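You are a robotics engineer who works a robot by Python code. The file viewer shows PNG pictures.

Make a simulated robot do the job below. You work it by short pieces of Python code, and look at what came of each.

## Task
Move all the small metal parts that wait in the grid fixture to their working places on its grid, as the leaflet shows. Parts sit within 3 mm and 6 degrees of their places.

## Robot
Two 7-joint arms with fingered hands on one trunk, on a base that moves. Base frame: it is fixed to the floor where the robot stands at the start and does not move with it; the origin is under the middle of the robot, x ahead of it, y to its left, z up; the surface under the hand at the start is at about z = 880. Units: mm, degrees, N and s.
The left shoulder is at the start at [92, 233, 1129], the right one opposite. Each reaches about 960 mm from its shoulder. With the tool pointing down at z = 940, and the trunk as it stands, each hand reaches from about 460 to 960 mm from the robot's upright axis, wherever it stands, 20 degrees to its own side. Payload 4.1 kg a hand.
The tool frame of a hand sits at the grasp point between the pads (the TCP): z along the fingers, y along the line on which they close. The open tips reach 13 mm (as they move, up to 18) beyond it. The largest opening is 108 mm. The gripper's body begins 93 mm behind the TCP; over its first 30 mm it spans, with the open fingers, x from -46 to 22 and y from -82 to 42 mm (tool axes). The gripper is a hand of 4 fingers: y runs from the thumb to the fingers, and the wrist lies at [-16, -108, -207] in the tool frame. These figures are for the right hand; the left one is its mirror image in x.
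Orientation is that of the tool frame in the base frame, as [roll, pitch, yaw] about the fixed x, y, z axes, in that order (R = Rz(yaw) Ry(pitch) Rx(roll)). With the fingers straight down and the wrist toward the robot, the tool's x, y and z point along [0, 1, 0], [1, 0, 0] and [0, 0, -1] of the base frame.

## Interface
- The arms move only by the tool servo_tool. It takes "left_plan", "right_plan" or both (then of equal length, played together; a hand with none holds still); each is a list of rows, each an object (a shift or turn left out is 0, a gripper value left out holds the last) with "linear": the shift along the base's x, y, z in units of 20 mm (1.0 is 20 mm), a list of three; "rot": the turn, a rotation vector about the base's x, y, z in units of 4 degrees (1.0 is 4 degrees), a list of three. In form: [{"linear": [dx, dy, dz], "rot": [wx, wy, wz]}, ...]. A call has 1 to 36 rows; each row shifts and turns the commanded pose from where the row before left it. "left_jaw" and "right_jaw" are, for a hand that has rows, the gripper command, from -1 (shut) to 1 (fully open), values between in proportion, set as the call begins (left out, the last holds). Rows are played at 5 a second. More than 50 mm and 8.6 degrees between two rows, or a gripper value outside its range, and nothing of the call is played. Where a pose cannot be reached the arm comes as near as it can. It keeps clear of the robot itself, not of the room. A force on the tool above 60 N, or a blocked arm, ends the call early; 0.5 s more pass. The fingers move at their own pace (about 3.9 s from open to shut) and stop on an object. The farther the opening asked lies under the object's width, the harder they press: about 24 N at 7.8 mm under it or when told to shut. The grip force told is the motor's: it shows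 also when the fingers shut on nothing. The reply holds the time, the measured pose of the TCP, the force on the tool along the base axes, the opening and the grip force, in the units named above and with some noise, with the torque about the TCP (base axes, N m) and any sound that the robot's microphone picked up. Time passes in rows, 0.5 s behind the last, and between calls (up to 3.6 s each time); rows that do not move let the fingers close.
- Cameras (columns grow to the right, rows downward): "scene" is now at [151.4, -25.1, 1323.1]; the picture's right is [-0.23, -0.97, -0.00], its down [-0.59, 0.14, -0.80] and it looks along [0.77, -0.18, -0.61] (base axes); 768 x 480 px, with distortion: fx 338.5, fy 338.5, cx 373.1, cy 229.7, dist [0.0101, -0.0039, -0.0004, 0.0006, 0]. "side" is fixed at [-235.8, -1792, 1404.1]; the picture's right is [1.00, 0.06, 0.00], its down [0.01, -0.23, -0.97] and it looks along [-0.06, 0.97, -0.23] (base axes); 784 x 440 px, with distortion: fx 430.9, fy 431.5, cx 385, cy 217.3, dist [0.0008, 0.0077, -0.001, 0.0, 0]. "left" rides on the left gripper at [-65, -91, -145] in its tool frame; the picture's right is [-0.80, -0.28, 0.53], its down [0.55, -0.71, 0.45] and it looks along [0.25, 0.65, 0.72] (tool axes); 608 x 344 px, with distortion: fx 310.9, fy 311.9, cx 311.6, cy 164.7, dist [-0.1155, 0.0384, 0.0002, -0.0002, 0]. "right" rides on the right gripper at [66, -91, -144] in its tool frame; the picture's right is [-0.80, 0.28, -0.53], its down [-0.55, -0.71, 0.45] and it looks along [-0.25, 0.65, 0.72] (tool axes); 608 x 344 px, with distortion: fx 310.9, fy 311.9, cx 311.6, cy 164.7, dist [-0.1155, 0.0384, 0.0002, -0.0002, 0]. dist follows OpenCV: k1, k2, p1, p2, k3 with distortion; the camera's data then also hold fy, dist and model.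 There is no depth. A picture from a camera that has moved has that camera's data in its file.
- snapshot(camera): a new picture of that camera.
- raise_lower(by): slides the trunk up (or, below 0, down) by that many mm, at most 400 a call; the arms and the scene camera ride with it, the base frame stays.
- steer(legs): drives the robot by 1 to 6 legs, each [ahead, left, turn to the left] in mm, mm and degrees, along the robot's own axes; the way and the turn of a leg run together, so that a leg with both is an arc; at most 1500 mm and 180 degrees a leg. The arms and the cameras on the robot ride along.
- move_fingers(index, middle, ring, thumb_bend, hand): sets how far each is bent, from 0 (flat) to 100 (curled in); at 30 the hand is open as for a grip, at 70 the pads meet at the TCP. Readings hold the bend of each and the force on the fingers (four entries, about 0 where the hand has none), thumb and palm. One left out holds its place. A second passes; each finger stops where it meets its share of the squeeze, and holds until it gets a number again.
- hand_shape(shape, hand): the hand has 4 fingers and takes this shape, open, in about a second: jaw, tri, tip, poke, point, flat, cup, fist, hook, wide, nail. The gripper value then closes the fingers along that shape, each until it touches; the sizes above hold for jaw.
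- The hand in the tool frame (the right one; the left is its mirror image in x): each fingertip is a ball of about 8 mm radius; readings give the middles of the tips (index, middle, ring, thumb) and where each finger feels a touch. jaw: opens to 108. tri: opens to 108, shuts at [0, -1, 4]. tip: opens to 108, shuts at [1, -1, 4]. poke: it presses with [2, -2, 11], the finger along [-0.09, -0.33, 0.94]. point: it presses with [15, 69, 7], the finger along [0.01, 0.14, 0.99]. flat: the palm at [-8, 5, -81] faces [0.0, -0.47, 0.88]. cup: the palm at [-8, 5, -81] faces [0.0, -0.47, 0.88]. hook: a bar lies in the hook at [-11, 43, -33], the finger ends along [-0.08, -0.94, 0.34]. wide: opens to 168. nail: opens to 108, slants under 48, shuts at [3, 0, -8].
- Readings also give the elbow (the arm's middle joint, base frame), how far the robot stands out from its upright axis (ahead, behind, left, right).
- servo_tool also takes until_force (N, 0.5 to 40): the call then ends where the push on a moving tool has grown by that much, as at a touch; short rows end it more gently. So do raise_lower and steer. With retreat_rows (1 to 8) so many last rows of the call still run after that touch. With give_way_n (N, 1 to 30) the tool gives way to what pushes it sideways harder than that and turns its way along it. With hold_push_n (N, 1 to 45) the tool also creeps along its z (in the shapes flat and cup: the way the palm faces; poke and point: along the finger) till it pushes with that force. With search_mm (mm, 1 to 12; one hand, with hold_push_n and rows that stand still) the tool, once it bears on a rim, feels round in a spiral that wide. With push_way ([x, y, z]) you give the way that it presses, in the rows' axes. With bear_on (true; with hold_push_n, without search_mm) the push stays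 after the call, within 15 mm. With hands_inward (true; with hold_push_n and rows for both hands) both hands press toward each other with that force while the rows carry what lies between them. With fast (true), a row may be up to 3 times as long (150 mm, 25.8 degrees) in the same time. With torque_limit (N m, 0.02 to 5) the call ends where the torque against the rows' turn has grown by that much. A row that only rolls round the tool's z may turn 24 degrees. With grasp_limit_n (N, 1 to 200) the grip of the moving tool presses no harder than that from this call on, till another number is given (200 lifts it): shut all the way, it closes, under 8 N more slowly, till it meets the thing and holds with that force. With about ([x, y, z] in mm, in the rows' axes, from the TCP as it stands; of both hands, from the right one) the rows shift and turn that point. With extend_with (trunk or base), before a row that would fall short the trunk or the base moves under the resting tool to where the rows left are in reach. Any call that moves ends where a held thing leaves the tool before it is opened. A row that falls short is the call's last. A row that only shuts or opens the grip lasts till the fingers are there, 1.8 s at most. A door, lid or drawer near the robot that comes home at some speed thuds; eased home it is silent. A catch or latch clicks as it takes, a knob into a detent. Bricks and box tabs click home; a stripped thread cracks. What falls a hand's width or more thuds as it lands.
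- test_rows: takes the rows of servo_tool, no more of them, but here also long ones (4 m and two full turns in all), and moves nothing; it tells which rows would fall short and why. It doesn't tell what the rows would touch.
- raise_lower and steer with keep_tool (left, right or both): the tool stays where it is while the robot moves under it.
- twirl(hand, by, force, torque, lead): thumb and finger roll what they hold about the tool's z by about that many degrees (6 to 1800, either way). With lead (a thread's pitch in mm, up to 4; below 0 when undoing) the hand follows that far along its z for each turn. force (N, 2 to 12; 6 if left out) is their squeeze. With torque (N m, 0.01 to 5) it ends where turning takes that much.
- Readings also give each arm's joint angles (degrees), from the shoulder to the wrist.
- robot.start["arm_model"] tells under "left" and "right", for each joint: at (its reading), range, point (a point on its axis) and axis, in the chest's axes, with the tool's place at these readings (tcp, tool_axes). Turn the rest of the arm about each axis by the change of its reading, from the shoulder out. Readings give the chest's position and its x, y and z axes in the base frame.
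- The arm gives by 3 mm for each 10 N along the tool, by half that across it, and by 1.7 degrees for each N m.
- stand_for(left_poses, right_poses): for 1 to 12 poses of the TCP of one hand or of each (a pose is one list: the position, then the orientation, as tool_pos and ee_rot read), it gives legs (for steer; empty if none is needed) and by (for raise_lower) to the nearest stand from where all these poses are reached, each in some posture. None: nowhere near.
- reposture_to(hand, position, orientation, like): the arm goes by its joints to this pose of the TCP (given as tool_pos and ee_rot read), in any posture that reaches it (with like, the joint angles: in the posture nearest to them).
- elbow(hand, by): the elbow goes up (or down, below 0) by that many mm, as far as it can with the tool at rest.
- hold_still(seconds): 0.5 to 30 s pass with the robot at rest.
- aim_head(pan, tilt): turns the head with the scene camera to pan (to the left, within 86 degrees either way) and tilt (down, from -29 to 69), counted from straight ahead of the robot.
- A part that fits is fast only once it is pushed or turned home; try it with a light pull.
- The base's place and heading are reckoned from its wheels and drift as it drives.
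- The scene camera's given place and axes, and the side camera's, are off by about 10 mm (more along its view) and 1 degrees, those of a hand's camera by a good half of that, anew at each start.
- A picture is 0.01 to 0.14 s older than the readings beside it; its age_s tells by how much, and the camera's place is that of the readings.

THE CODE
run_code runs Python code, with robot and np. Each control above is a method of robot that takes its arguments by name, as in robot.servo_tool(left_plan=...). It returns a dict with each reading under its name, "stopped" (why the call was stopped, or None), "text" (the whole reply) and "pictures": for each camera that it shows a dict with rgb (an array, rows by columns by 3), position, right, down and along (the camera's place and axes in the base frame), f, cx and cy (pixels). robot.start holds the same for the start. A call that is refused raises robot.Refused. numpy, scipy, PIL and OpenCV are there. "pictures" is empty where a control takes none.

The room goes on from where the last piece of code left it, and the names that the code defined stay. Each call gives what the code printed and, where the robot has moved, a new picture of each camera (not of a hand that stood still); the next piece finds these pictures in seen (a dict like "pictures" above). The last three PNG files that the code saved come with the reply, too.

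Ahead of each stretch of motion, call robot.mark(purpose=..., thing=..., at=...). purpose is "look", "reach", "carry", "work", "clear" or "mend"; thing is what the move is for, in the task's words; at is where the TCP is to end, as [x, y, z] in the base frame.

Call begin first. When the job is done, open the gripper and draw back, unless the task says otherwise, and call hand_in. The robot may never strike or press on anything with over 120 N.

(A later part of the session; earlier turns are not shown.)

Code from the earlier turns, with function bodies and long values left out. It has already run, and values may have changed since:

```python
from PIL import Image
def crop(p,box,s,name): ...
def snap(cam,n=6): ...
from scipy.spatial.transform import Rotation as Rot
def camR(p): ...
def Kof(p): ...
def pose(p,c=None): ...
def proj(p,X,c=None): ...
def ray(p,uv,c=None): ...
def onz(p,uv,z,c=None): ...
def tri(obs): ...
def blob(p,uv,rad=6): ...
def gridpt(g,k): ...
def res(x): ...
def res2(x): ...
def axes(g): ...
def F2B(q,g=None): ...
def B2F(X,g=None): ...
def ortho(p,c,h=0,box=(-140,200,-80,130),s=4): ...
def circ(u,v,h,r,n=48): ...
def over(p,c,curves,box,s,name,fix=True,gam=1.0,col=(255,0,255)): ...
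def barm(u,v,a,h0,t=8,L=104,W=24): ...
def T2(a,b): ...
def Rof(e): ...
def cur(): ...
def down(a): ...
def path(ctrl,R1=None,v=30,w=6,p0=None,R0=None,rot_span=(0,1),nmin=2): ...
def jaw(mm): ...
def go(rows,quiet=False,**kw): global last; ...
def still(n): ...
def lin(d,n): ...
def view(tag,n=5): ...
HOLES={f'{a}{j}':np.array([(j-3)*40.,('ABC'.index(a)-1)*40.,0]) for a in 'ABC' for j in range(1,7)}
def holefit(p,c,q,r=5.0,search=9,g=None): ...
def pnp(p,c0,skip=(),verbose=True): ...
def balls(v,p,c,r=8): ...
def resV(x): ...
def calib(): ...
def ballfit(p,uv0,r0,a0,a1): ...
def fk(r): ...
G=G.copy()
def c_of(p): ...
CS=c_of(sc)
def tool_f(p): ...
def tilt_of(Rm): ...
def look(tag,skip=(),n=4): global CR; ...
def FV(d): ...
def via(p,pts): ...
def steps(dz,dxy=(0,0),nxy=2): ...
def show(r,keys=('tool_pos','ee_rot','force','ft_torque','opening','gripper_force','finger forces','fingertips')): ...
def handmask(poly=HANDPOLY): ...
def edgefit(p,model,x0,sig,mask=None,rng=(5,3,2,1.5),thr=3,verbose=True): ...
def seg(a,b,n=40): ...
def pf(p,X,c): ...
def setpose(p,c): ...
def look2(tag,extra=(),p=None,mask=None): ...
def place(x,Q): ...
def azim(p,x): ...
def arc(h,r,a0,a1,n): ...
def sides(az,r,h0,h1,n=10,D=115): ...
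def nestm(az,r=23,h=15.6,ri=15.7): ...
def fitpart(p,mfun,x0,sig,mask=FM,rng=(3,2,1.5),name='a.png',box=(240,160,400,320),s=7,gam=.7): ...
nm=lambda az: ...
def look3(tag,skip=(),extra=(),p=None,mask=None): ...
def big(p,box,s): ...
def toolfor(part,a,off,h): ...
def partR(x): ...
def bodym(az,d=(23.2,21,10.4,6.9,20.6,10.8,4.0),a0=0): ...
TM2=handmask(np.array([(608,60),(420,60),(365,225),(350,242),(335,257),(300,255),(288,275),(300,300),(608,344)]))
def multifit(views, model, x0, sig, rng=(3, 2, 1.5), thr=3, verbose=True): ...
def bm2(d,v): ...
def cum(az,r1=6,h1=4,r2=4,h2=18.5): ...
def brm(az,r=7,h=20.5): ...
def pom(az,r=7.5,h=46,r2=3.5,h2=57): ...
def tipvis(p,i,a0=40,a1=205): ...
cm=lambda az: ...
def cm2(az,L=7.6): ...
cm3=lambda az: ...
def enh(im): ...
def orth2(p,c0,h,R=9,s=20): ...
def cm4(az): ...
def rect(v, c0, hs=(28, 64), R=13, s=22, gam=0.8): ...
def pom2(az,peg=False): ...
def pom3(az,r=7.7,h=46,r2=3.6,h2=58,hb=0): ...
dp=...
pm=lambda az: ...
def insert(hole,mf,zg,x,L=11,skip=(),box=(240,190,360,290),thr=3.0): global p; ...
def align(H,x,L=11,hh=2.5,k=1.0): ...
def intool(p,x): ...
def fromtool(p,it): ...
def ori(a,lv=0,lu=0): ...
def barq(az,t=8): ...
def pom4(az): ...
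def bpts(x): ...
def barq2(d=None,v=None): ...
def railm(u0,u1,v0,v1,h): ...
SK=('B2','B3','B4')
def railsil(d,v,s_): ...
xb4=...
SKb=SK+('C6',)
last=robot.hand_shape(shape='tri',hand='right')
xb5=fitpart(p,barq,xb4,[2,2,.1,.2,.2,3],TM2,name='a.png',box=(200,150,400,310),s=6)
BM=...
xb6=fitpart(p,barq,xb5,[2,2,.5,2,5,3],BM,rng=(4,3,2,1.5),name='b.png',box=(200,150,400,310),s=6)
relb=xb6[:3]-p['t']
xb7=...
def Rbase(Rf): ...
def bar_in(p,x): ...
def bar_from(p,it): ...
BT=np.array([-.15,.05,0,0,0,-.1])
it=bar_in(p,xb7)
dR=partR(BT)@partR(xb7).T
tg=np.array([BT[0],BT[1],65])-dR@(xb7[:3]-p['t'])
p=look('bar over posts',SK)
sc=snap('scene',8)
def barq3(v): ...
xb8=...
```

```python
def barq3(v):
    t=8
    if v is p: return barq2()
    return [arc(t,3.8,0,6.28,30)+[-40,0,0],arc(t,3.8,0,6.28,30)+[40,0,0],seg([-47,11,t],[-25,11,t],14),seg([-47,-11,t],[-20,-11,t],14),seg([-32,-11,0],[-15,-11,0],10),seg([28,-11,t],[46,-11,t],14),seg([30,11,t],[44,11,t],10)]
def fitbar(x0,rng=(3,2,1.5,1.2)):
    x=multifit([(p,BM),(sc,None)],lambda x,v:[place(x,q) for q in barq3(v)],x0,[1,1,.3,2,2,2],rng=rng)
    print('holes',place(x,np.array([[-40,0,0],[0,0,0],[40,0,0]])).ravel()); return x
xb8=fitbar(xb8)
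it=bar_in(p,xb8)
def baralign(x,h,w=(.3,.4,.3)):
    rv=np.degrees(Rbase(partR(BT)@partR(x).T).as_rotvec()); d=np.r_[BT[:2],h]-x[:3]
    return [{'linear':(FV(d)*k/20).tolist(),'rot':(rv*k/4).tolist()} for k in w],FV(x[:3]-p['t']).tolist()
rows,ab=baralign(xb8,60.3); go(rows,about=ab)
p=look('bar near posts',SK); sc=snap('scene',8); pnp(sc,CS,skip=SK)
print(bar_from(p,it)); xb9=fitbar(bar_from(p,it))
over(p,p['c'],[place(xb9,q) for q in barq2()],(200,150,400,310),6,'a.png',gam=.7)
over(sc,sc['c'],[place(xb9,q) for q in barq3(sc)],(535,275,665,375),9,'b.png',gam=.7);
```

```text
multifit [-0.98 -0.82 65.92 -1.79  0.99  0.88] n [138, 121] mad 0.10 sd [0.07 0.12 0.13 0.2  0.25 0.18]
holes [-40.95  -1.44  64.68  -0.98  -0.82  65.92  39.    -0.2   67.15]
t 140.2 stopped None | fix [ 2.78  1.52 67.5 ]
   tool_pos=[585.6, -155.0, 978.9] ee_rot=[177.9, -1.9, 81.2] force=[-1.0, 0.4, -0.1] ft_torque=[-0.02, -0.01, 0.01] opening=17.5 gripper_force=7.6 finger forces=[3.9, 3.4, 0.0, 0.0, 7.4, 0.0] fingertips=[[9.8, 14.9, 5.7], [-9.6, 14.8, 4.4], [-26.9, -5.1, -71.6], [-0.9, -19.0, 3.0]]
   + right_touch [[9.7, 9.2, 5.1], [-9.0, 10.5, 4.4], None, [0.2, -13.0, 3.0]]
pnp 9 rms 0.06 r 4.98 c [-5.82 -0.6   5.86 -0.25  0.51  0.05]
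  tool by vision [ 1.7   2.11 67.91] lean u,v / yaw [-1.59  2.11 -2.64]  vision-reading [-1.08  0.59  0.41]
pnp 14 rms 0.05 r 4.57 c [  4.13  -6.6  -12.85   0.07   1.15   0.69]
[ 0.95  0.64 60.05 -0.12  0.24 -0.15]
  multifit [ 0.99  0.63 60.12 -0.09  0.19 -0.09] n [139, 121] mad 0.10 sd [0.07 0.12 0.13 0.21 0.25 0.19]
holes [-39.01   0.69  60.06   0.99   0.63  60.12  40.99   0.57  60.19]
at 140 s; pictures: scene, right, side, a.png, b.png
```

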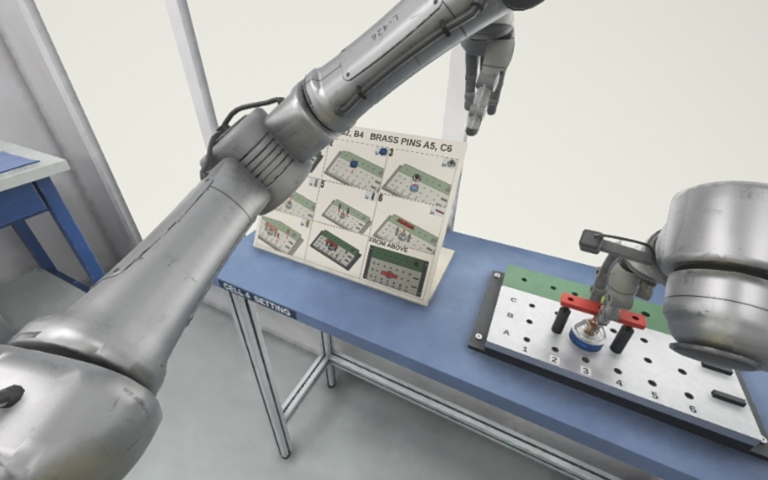

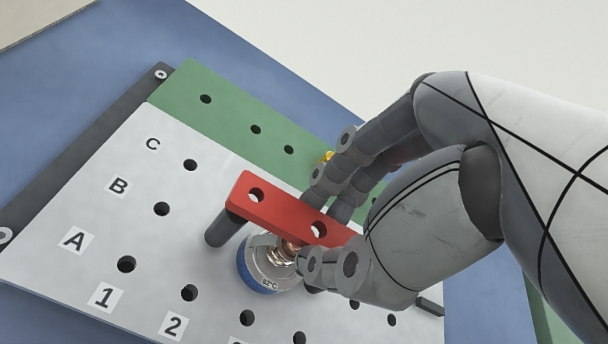

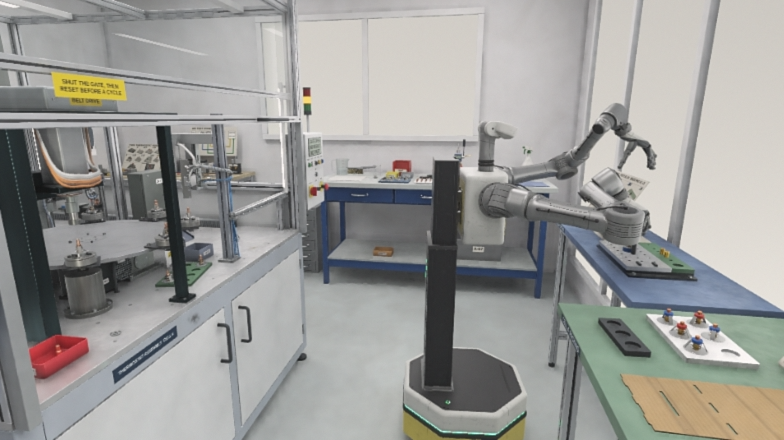

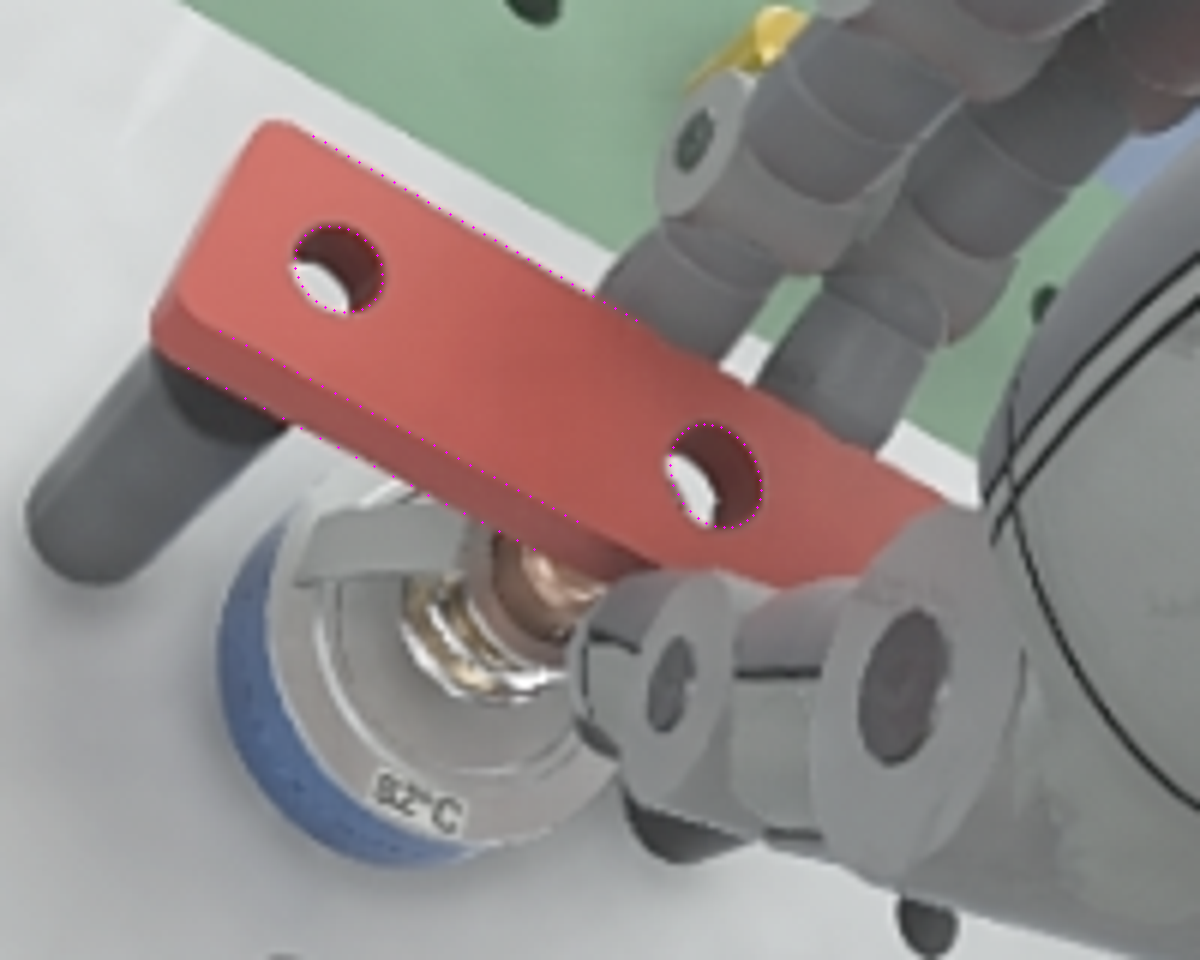

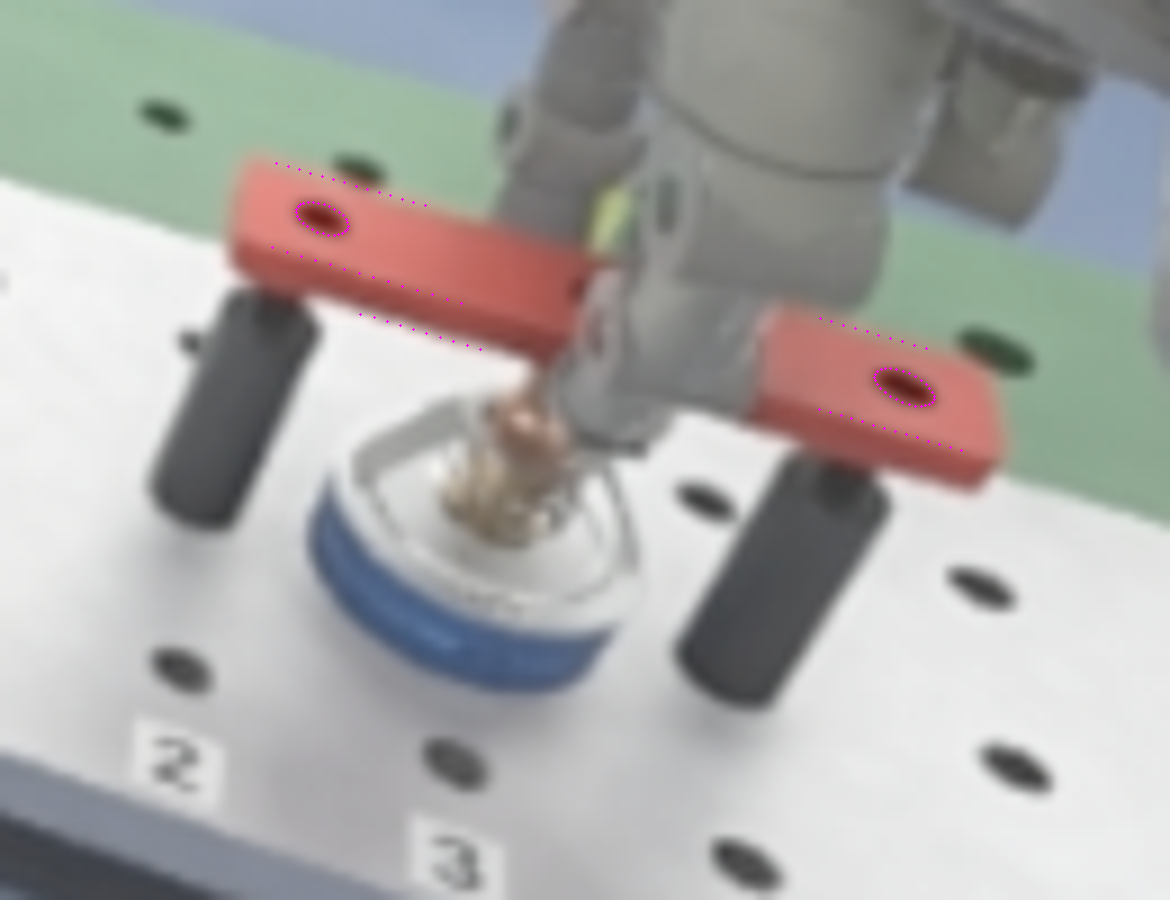

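```python
it=bar_in(p,xb9)
go(steps([-.5,-.5],(-.9,-.4)),quiet=True)
p=look('bar near posts 2',SK); sc=snap('scene',8); pnp(sc,CS,skip=SK)
xb9=fitbar(bar_from(p,it),rng=(2,1.5,1.2))
```

```text
pnp 8 rms 0.05 r 4.99 c [-5.71 -0.14  6.2  -0.27  0.38 -0.06]
  tool by vision [ 1.15  1.21 66.57] lean u,v / yaw [-1.58  2.13 -2.65]  vision-reading [-0.73  1.6   1.17]
pnp 14 rms 0.05 r 4.57 c [  4.03  -6.56 -12.82   0.08   1.16   0.69]
  multifit [ 0.28 -0.57 59.24 -0.03  0.43 -0.04] n [131, 117] mad 0.09 sd [0.07 0.13 0.14 0.21 0.25 0.19]
holes [-39.72  -0.55  59.22   0.28  -0.57  59.24  40.28  -0.6   59.26]
at 141 s; pictures: scene, side
```

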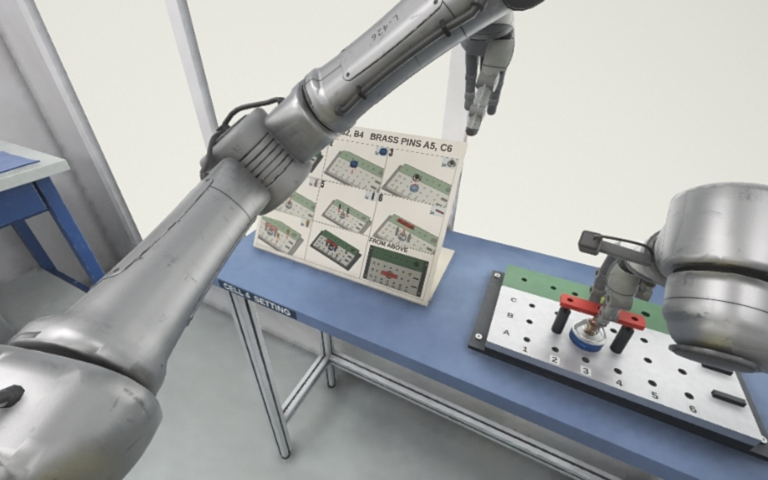

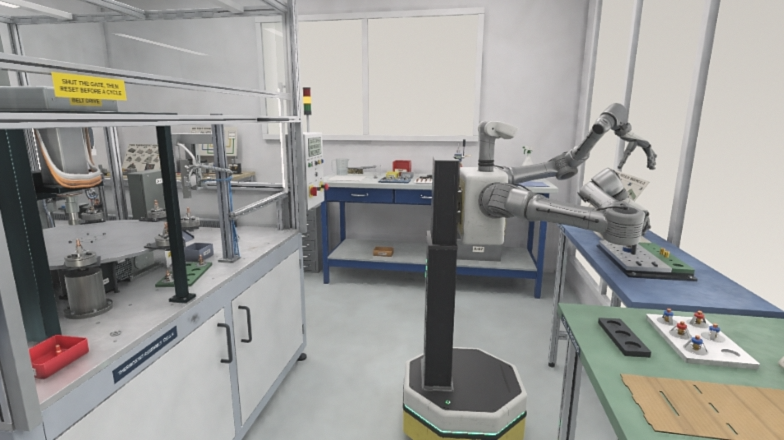

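```python
go(steps([-.2,-.5,-.7,-.8,-.9]+[-1.3]*10,(-.35,.42)),until_force=2.5)
p=look('bar on posts',SK); sc=snap('scene',8); pnp(sc,CS,skip=SK)
print(bar_from(p,it)); xb10=fitbar(bar_from(p,it))
over(p,p['c'],[place(xb10,q) for q in barq2()],(200,150,400,310),6,'a.png',gam=.7)
over(sc,sc['c'],[place(xb10,q) for q in barq3(sc)],(535,275,665,375),9,'b.png',gam=.7);
```

```text
t 144.4 stopped stopped in row 15 (right hand): the force on the tool changed by as much as was asked; the commanded pose now lies on the row's line, as far along as the tool got | fix [ 1.77  2.41 53.7 ]
   tool_pos=[586.6, -154.1, 965.1] ee_rot=[177.9, -1.9, 81.2] force=[-0.2, 0.7, 0.2] ft_torque=[0.03, 0.0, -0.03] opening=17.4 gripper_force=7.9 finger forces=[4.7, 3.0, 0.0, 0.1, 7.5, 0.0] fingertips=[[9.3, 14.8, 5.1], [-10.8, 16.6, 3.9], [-26.9, -5.1, -71.6], [-0.9, -19.0, 3.0]]
   + right_touch [[9.2, 8.6, 4.9], [-10.6, 10.3, 3.9], None, [-0.3, -13.5, 2.4]]
pnp 8 rms 0.04 r 5.00 c [-5.94  0.18  6.37 -0.29  0.41  0.02]
  tool by vision [ 0.28  1.85 53.73] lean u,v / yaw [-1.63  2.08 -2.62]  vision-reading [-1.49 -0.57  0.03]
pnp 13 rms 0.05 r 4.56 c [  4.08  -6.91 -12.66   0.05   1.16   0.71]
[-0.44  0.36 45.94 -0.05  0.22 -0.06]
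  multifit [-0.26  0.25 46.07 -0.12  0.44 -0.83] n [121, 110] mad 0.11 sd [0.08 0.14 0.15 0.26 0.26 0.22]
holes [-40.26   0.83  45.98  -0.26   0.25  46.07  39.73  -0.32  46.16]
at 144 s; pictures: scene, right, side, a.png, b.png
```

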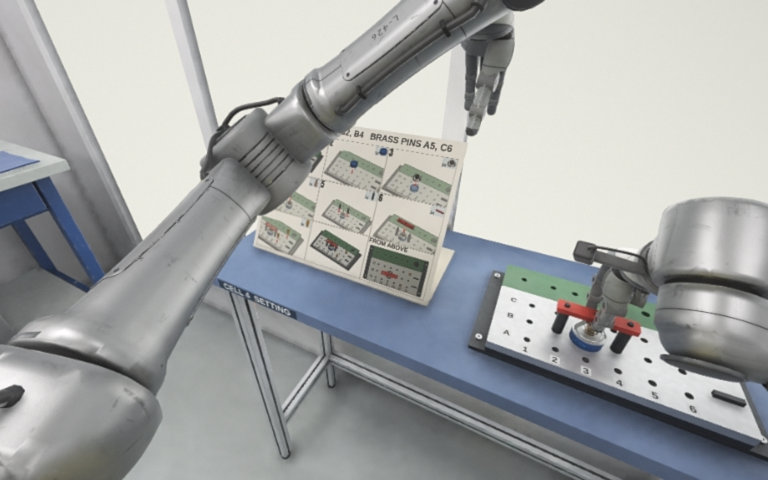

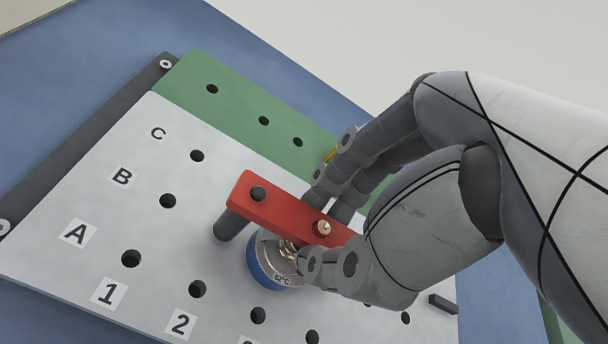

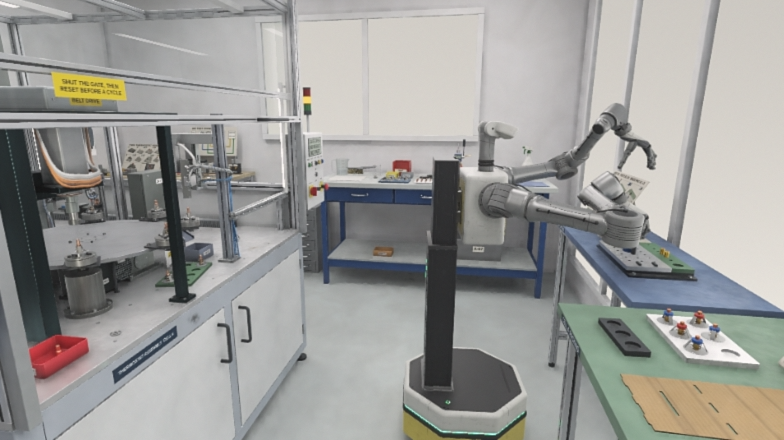

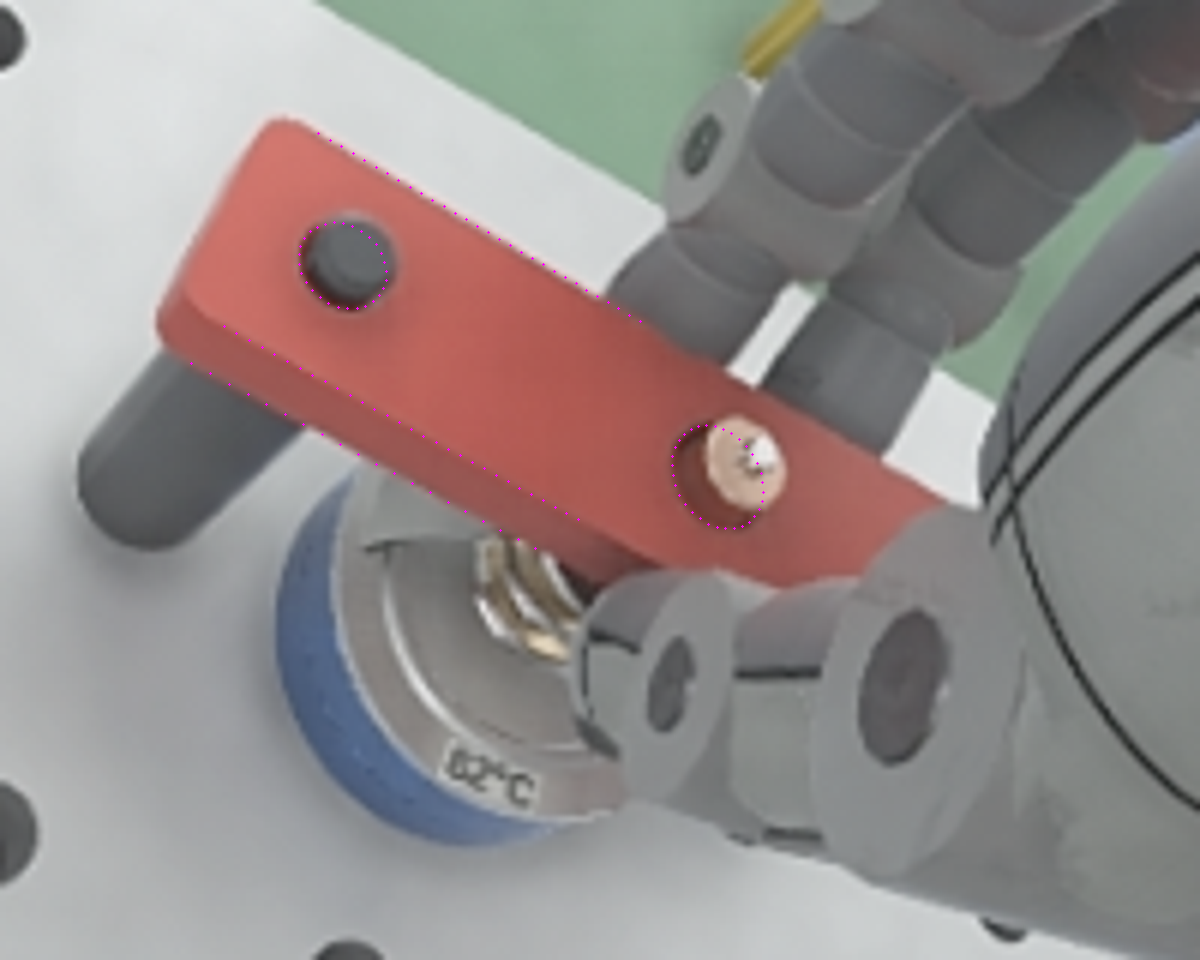

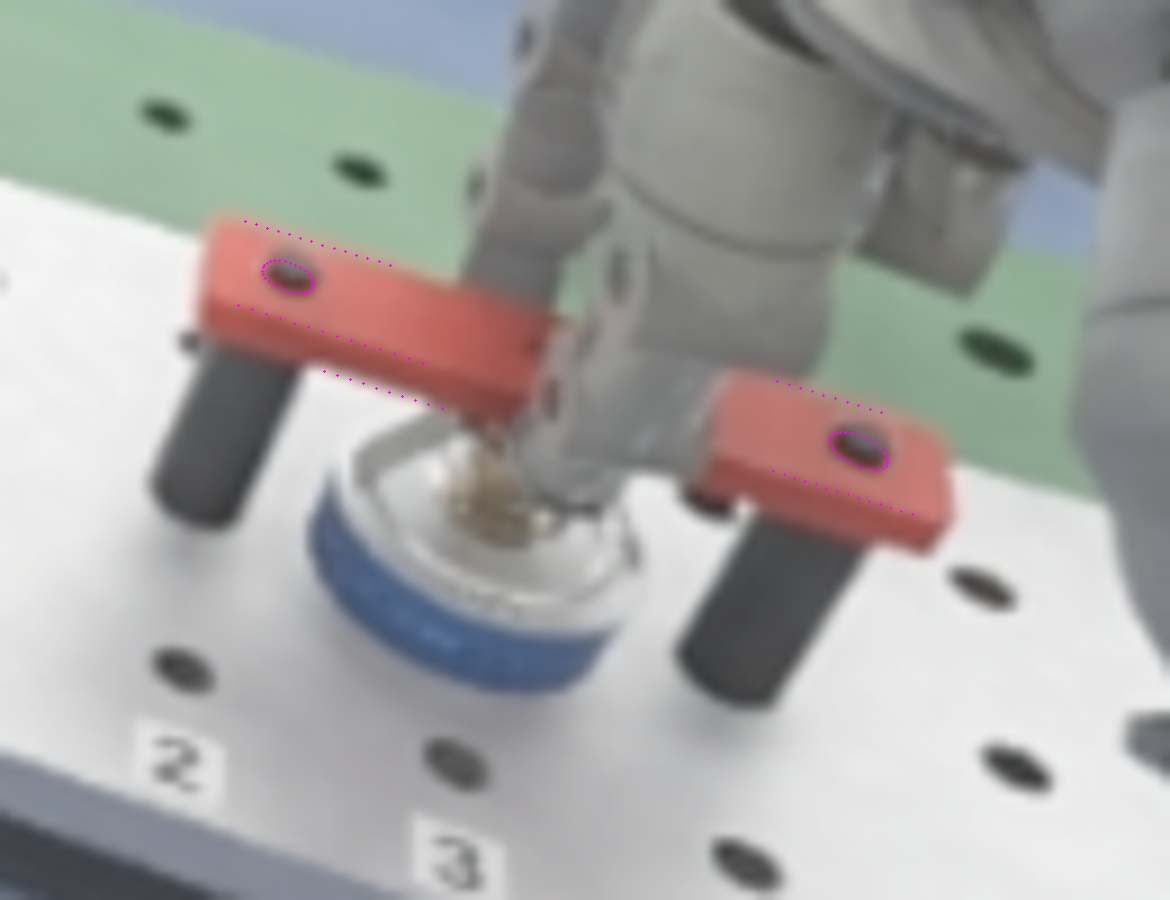

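```python
import inspect
print(cur()); print(B2F(cur()[0]))
```

```text
(array([ 586.6, -154.1,  965.1]), Rotation.from_matrix(array([[ 0.15,  0.99,  0.04],
                            [ 0.99, -0.15,  0.03],
                            [ 0.03,  0.04, -1.  ]])))
[ 1.77  2.41 53.7 ]
at 144 s; pictures: none, as the robot has not moved
```

```python
print(last['text'][:1500])
sc=snap('scene'); Image.fromarray(sc['rgb']).save('s.png')
r=snap('right'); crop(r,(0,0,608,344),2,'r.png')
print(HOLES)
```

```text
t: 144.4
left_tool_pos: [674.9, 61.1, 1209.0]
left_ee_rot: [-179.8, 0.0, 90.0]
left_force: [-0.8, 0.2, 0.9]
left_ft_torque: [-0.01, 0.04, 0.02]
left_opening: 107.2
left_gripper_force: 0.0
left_shape: jaw
left_bend: [30.0, 30.0, 30.0, 30.0]
left_finger forces: [0.0, 0.1, 0.0, 0.0, 0.0, 0.1]
left_fingertips: [[-8.6, 60.8, 3.8], [10.0, 61.0, 3.9], [28.1, 61.8, -0.3], [7.7, -61.0, 1.2]]
left_joint angles: [91.0, 33.3, -36.4, 95.5, 59.1, -115.9, 63.3]
left_elbow: [464.5, 308.1, 1184.1]
right_tool_pos: [586.6, -154.1, 965.1]
right_ee_rot: [177.9, -1.9, 81.2]
right_force: [-0.2, 0.7, 0.2]
right_ft_torque: [0.03, 0.0, -0.03]
right_opening: 17.4
right_gripper_force: 7.9
right_shape: tri
right_bend: [64.0, 64.0, 100.0, 62.0]
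right_finger forces: [4.7, 3.0, 0.0, 0.1, 7.5, 0.0]
right_fingertips: [[9.3, 14.8, 5.1], [-10.8, 16.6, 3.9], [-26.9, -5.1, -71.6], [-0.9, -19.0, 3.0]]
right_touch: [[9.2, 8.6, 4.9], [-10.6, 10.3, 3.9], -, [-0.3, -13.5, 2.4]]
right_joint angles: [67.6, 56.9, -57.0, 135.2, 50.5, -100.3, 93.6]
right_elbow: [385.6, -479.0, 1086.4]
right joints allow a turn about the tool's z of: [70.0, -260.0]
trunk travel left (down, up): [-611.0, 329.0]
robot x, y, heading: [-1.5, -2.1, 0.0]
stands out: [757.0, 289.0, 384.0, 553.0]
chest position: [4.2, -0.1, 1105.1]
chest axes: [[1.0, 0.0, -0.0045], [0.0, 1.0, 0.0006], [0.0045, -0.0006, 1.0]]
head pan, tilt: [21.9, 32.9]
stopped in row 15 (right hand): the force on the tool changed by as much as was asked; the commanded pose now lie
{'A1': array([-80., -40.,   0.]), 'A2': array([-40., -40.,   0.]), 'A3': array([  0., -40.,   0.]), 'A4': array([ 40., -40.,   0.]), 'A5': array([ 80., -40.,   0.]), 'A6': array([120., -40.,   0.]), 'B1': array([-80.,   0.,   0.]), 'B2': array([-40.,   0.,   0.]), 'B3': array([0., 0., 0.]), 'B4': array([40.,  0.,  0.]), 'B5': array([80.,  0.,  0.]), 'B6': array([120.,   0.,   0.]), 'C1': array([-80.,  40.,   0.]), 'C2': array([-40.,  40.,   0.]), 'C3': array([ 0., 40.,  0.]), 'C4': array([40., 40.,  0.]), 'C5': array([80., 40.,  0.]), 'C6': array([120.,  40.,   0.]), 'N': array([-100.,  105.,    0.]), 'P1': array([-15., 105.,   0.]), 'P2': array([-50., 105.,   0.])}
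at 144 s; pictures: s.png, r.png
```

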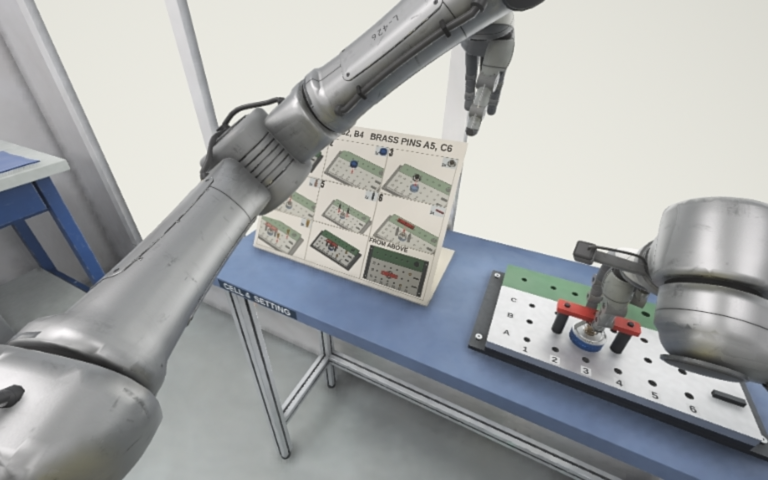

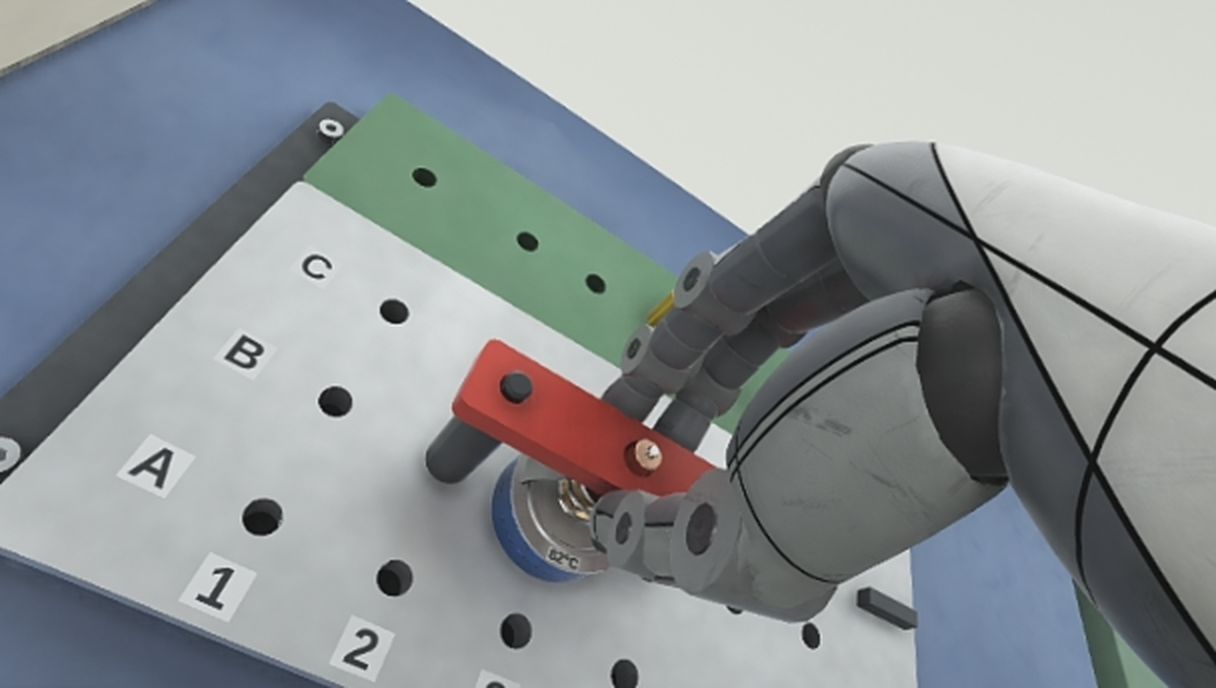

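```python
p=look('bar held',SK)
robot.mark(purpose='clear',thing='red bar',at=F2B([0.3,2,80]).tolist())
go(still(1),right_jaw=jaw(34))
print(last['right_finger forces'], last['right_opening'])
```

```text
pnp 8 rms 0.04 r 5.00 c [-5.95  0.18  6.36 -0.29  0.41  0.02]
  tool by vision [ 0.28  1.85 53.73] lean u,v / yaw [-1.63  2.08 -2.62]  vision-reading [-1.49 -0.57  0.03]
t 146.0 stopped None | fix [ 1.87  2.42 53.4 ]
   tool_pos=[586.6, -154.2, 964.8] ee_rot=[178.0, -1.9, 81.2] force=[0.6, 0.0, -0.7] ft_torque=[0.03, -0.02, 0.0] opening=33.5 gripper_force=0.1 finger forces=[0.1, 0.1, 0.0, 0.0, 0.0, 0.0] fingertips=[[10.2, 23.7, 5.4], [-9.6, 24.3, 3.3], [-26.8, -7.9, -59.6], [-2.0, -24.8, 2.3]]
   + right_mean force [-0.05, 0.21, 0.38]
[0.1, 0.1, 0.0, 0.0, 0.0, 0.0] 33.5
at 146 s; pictures: scene, right, side
```

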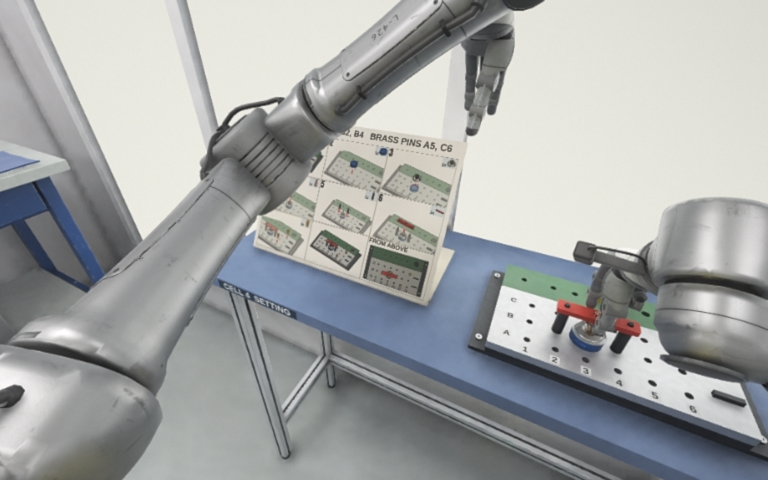

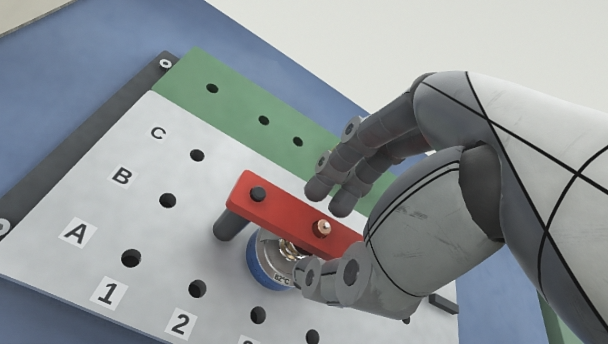

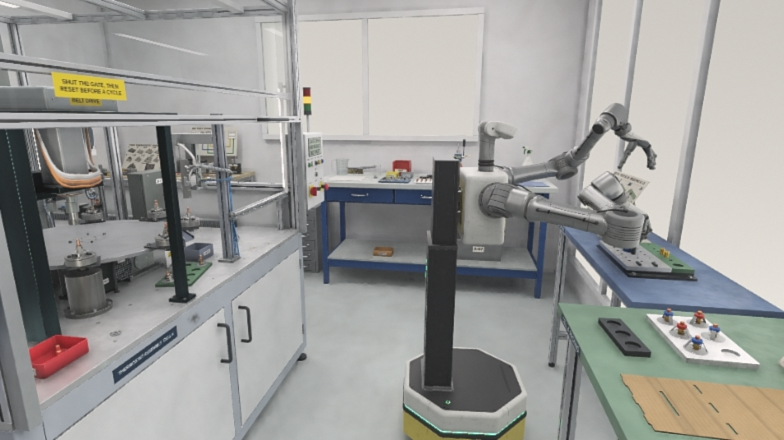

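```python
print(dp)
p=look('bar free',SK)
BR=[np.array([20.0,105.1]),np.array([54.9,105.0])]
t1=toolfor(BR[0],0,[-0.5,0.2],37)
ctrl=via(p,[[0.3,2,86],[3,12,92],[14,75,92],[t1[0],t1[1],72],t1])
rows=path(ctrl,down(0),v=26)
P=p['t'].copy()
for r_ in rows:
    P=P+B2F(np.array(G[:3])+np.array(r_['linear'])*20); print(P.round(1))
```

```text
[ 7.69 46.26  3.59 57.18 -0.53]
pnp 8 rms 0.04 r 5.00 c [-5.99  0.33  6.22 -0.28  0.44 -0.01]
  tool by vision [ 0.35  1.77 53.44] lean u,v / yaw [-1.6   2.06 -2.63]  vision-reading [-1.52 -0.65  0.04]
[ 0.4  1.8 58.3]
[ 0.5  2.4 71.3]
[ 1.8  7.5 89.3]
[ 6.2 30.3 91.8]
[10.6 55.4 91.6]
[14.9 80.  86.9]
[18.2 97.9 73.1]
[ 19.3 103.7  54.9]
[ 19.5 104.8  41.8]
[ 19.5 104.9  37. ]
at 146 s; pictures: none, as the robot has not moved
```

```python
robot.mark(purpose='reach',thing='brass pin',at=F2B(toolfor(BR[0],0,[-0.5,0.2],17)).tolist())
go(path(ctrl,down(0),v=22),right_jaw=jaw(30))
p=look3('over brass1',skip=SK)
bmf=lambda az:brm(az,6.93,20.3)
x=fitpart(p,bmf,np.r_[BR[0],0,0,0],[2,2,.2,1,1],TM2,box=(230,170,400,300),s=7)
print(x)
```

```text
t 148.9 stopped None | fix [ 20.44 104.39  36.8 ]
   tool_pos=[685.9, -183.9, 948.2] ee_rot=[-179.9, -0.2, 83.4] force=[0.9, -0.5, -0.1] ft_torque=[0.03, 0.02, 0.0] opening=31.2 gripper_force=0.0 finger forces=[0.1, 0.0, 0.1, 0.0, 0.0, 0.0] fingertips=[[9.5, 22.1, 4.0], [-9.8, 22.5, 3.3], [-27.3, -7.6, -58.7], [-1.1, -24.2, 3.3]]
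  edgefit [-4.87 -0.76  4.73 -0.46  0.23 -0.09] n 258 mad 0.11 sd [0.21 0.3  0.1  0.08 0.06 0.04]
  holes ['C1', 'C2', 'N', 'P1', 'P2']
  tool by vision [ 18.8  105.05  36.55] lean u,v / yaw [-0.16 -0.23 -0.33]  vision-reading [-1.64  0.66 -0.25]
  edgefit [ 19.95 105.08   0.05  -0.39  -0.35] n 74 mad 0.16 sd [0.12 0.15 0.2  0.34 0.38]
  in tool [-1.25  0.18 36.49]
[ 19.95 105.08   0.05  -0.39  -0.35]
at 149 s; pictures: scene, right, side, a.png
```

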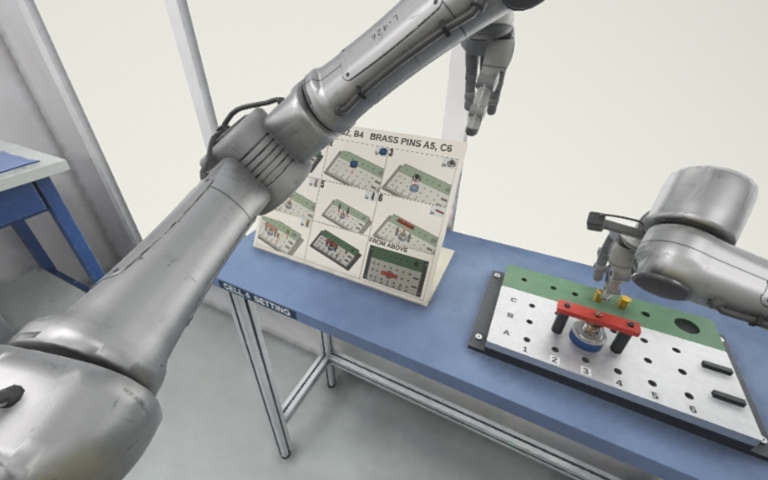

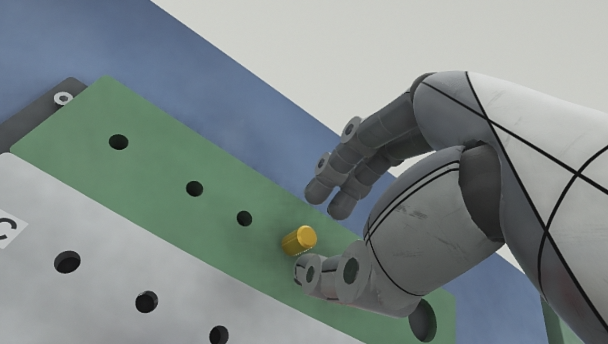

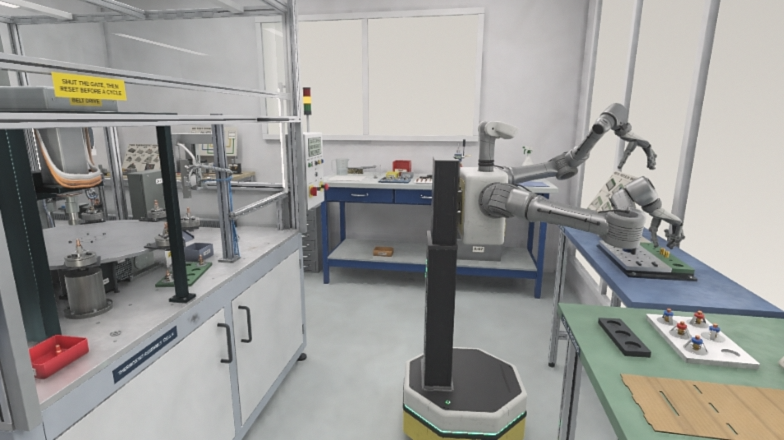

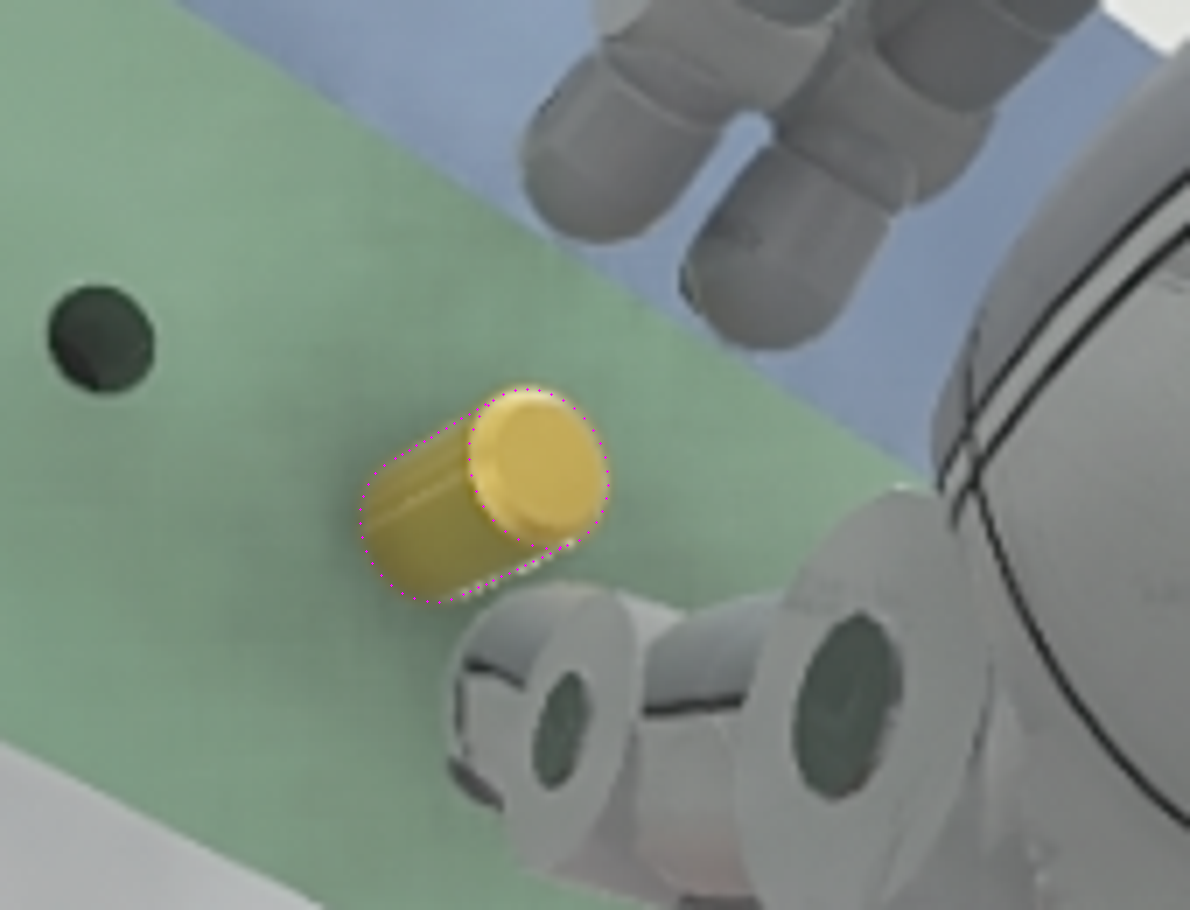

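```python
t=toolfor(x[:2],0,[-0.5,0.2],17.3); d=t-p['t']; print(d)
go(steps([d[2]*w for w in (.2,.32,.28,.14,.06)],d[:2]*.8))
p=look3('at brass1',skip=SK)
x=fitpart(p,bmf,np.r_[BR[0],0,0,0],[2,2,.2,1,1],TM2,box=(230,170,400,300),s=7)
```

```text
[  0.65  -0.17 -19.25]
t 150.2 stopped None | fix [ 20.82 104.64  17.3 ]
   tool_pos=[686.1, -184.3, 928.7] ee_rot=[-179.9, -0.2, 83.4] force=[-0.9, -0.2, 0.8] ft_torque=[0.0, 0.02, 0.04] opening=31.2 gripper_force=0.0 finger forces=[0.0, 0.0, 0.0, 0.0, 0.1, 0.1] fingertips=[[9.5, 22.1, 4.0], [-9.8, 22.5, 3.3], [-27.3, -7.6, -58.7], [-1.1, -24.2, 3.3]]
  edgefit [-4.63 -1.54  6.03 -0.44  0.21 -0.08] n 255 mad 0.20 sd [0.19 0.24 0.1  0.07 0.06 0.04]
  holes ['C1', 'C2', 'N', 'P1', 'P2']
  tool by vision [ 19.18 104.88  17.38] lean u,v / yaw [-0.15 -0.18 -0.32]  vision-reading [-1.64  0.24  0.08]
  edgefit [ 19.4  104.29   1.52  -0.74  -0.68] n 75 mad 0.18 sd [0.25 0.34 0.58 0.33 0.38]
  in tool [-0.26 -0.54 15.86]
at 150 s; pictures: scene, right, side, a.png
```

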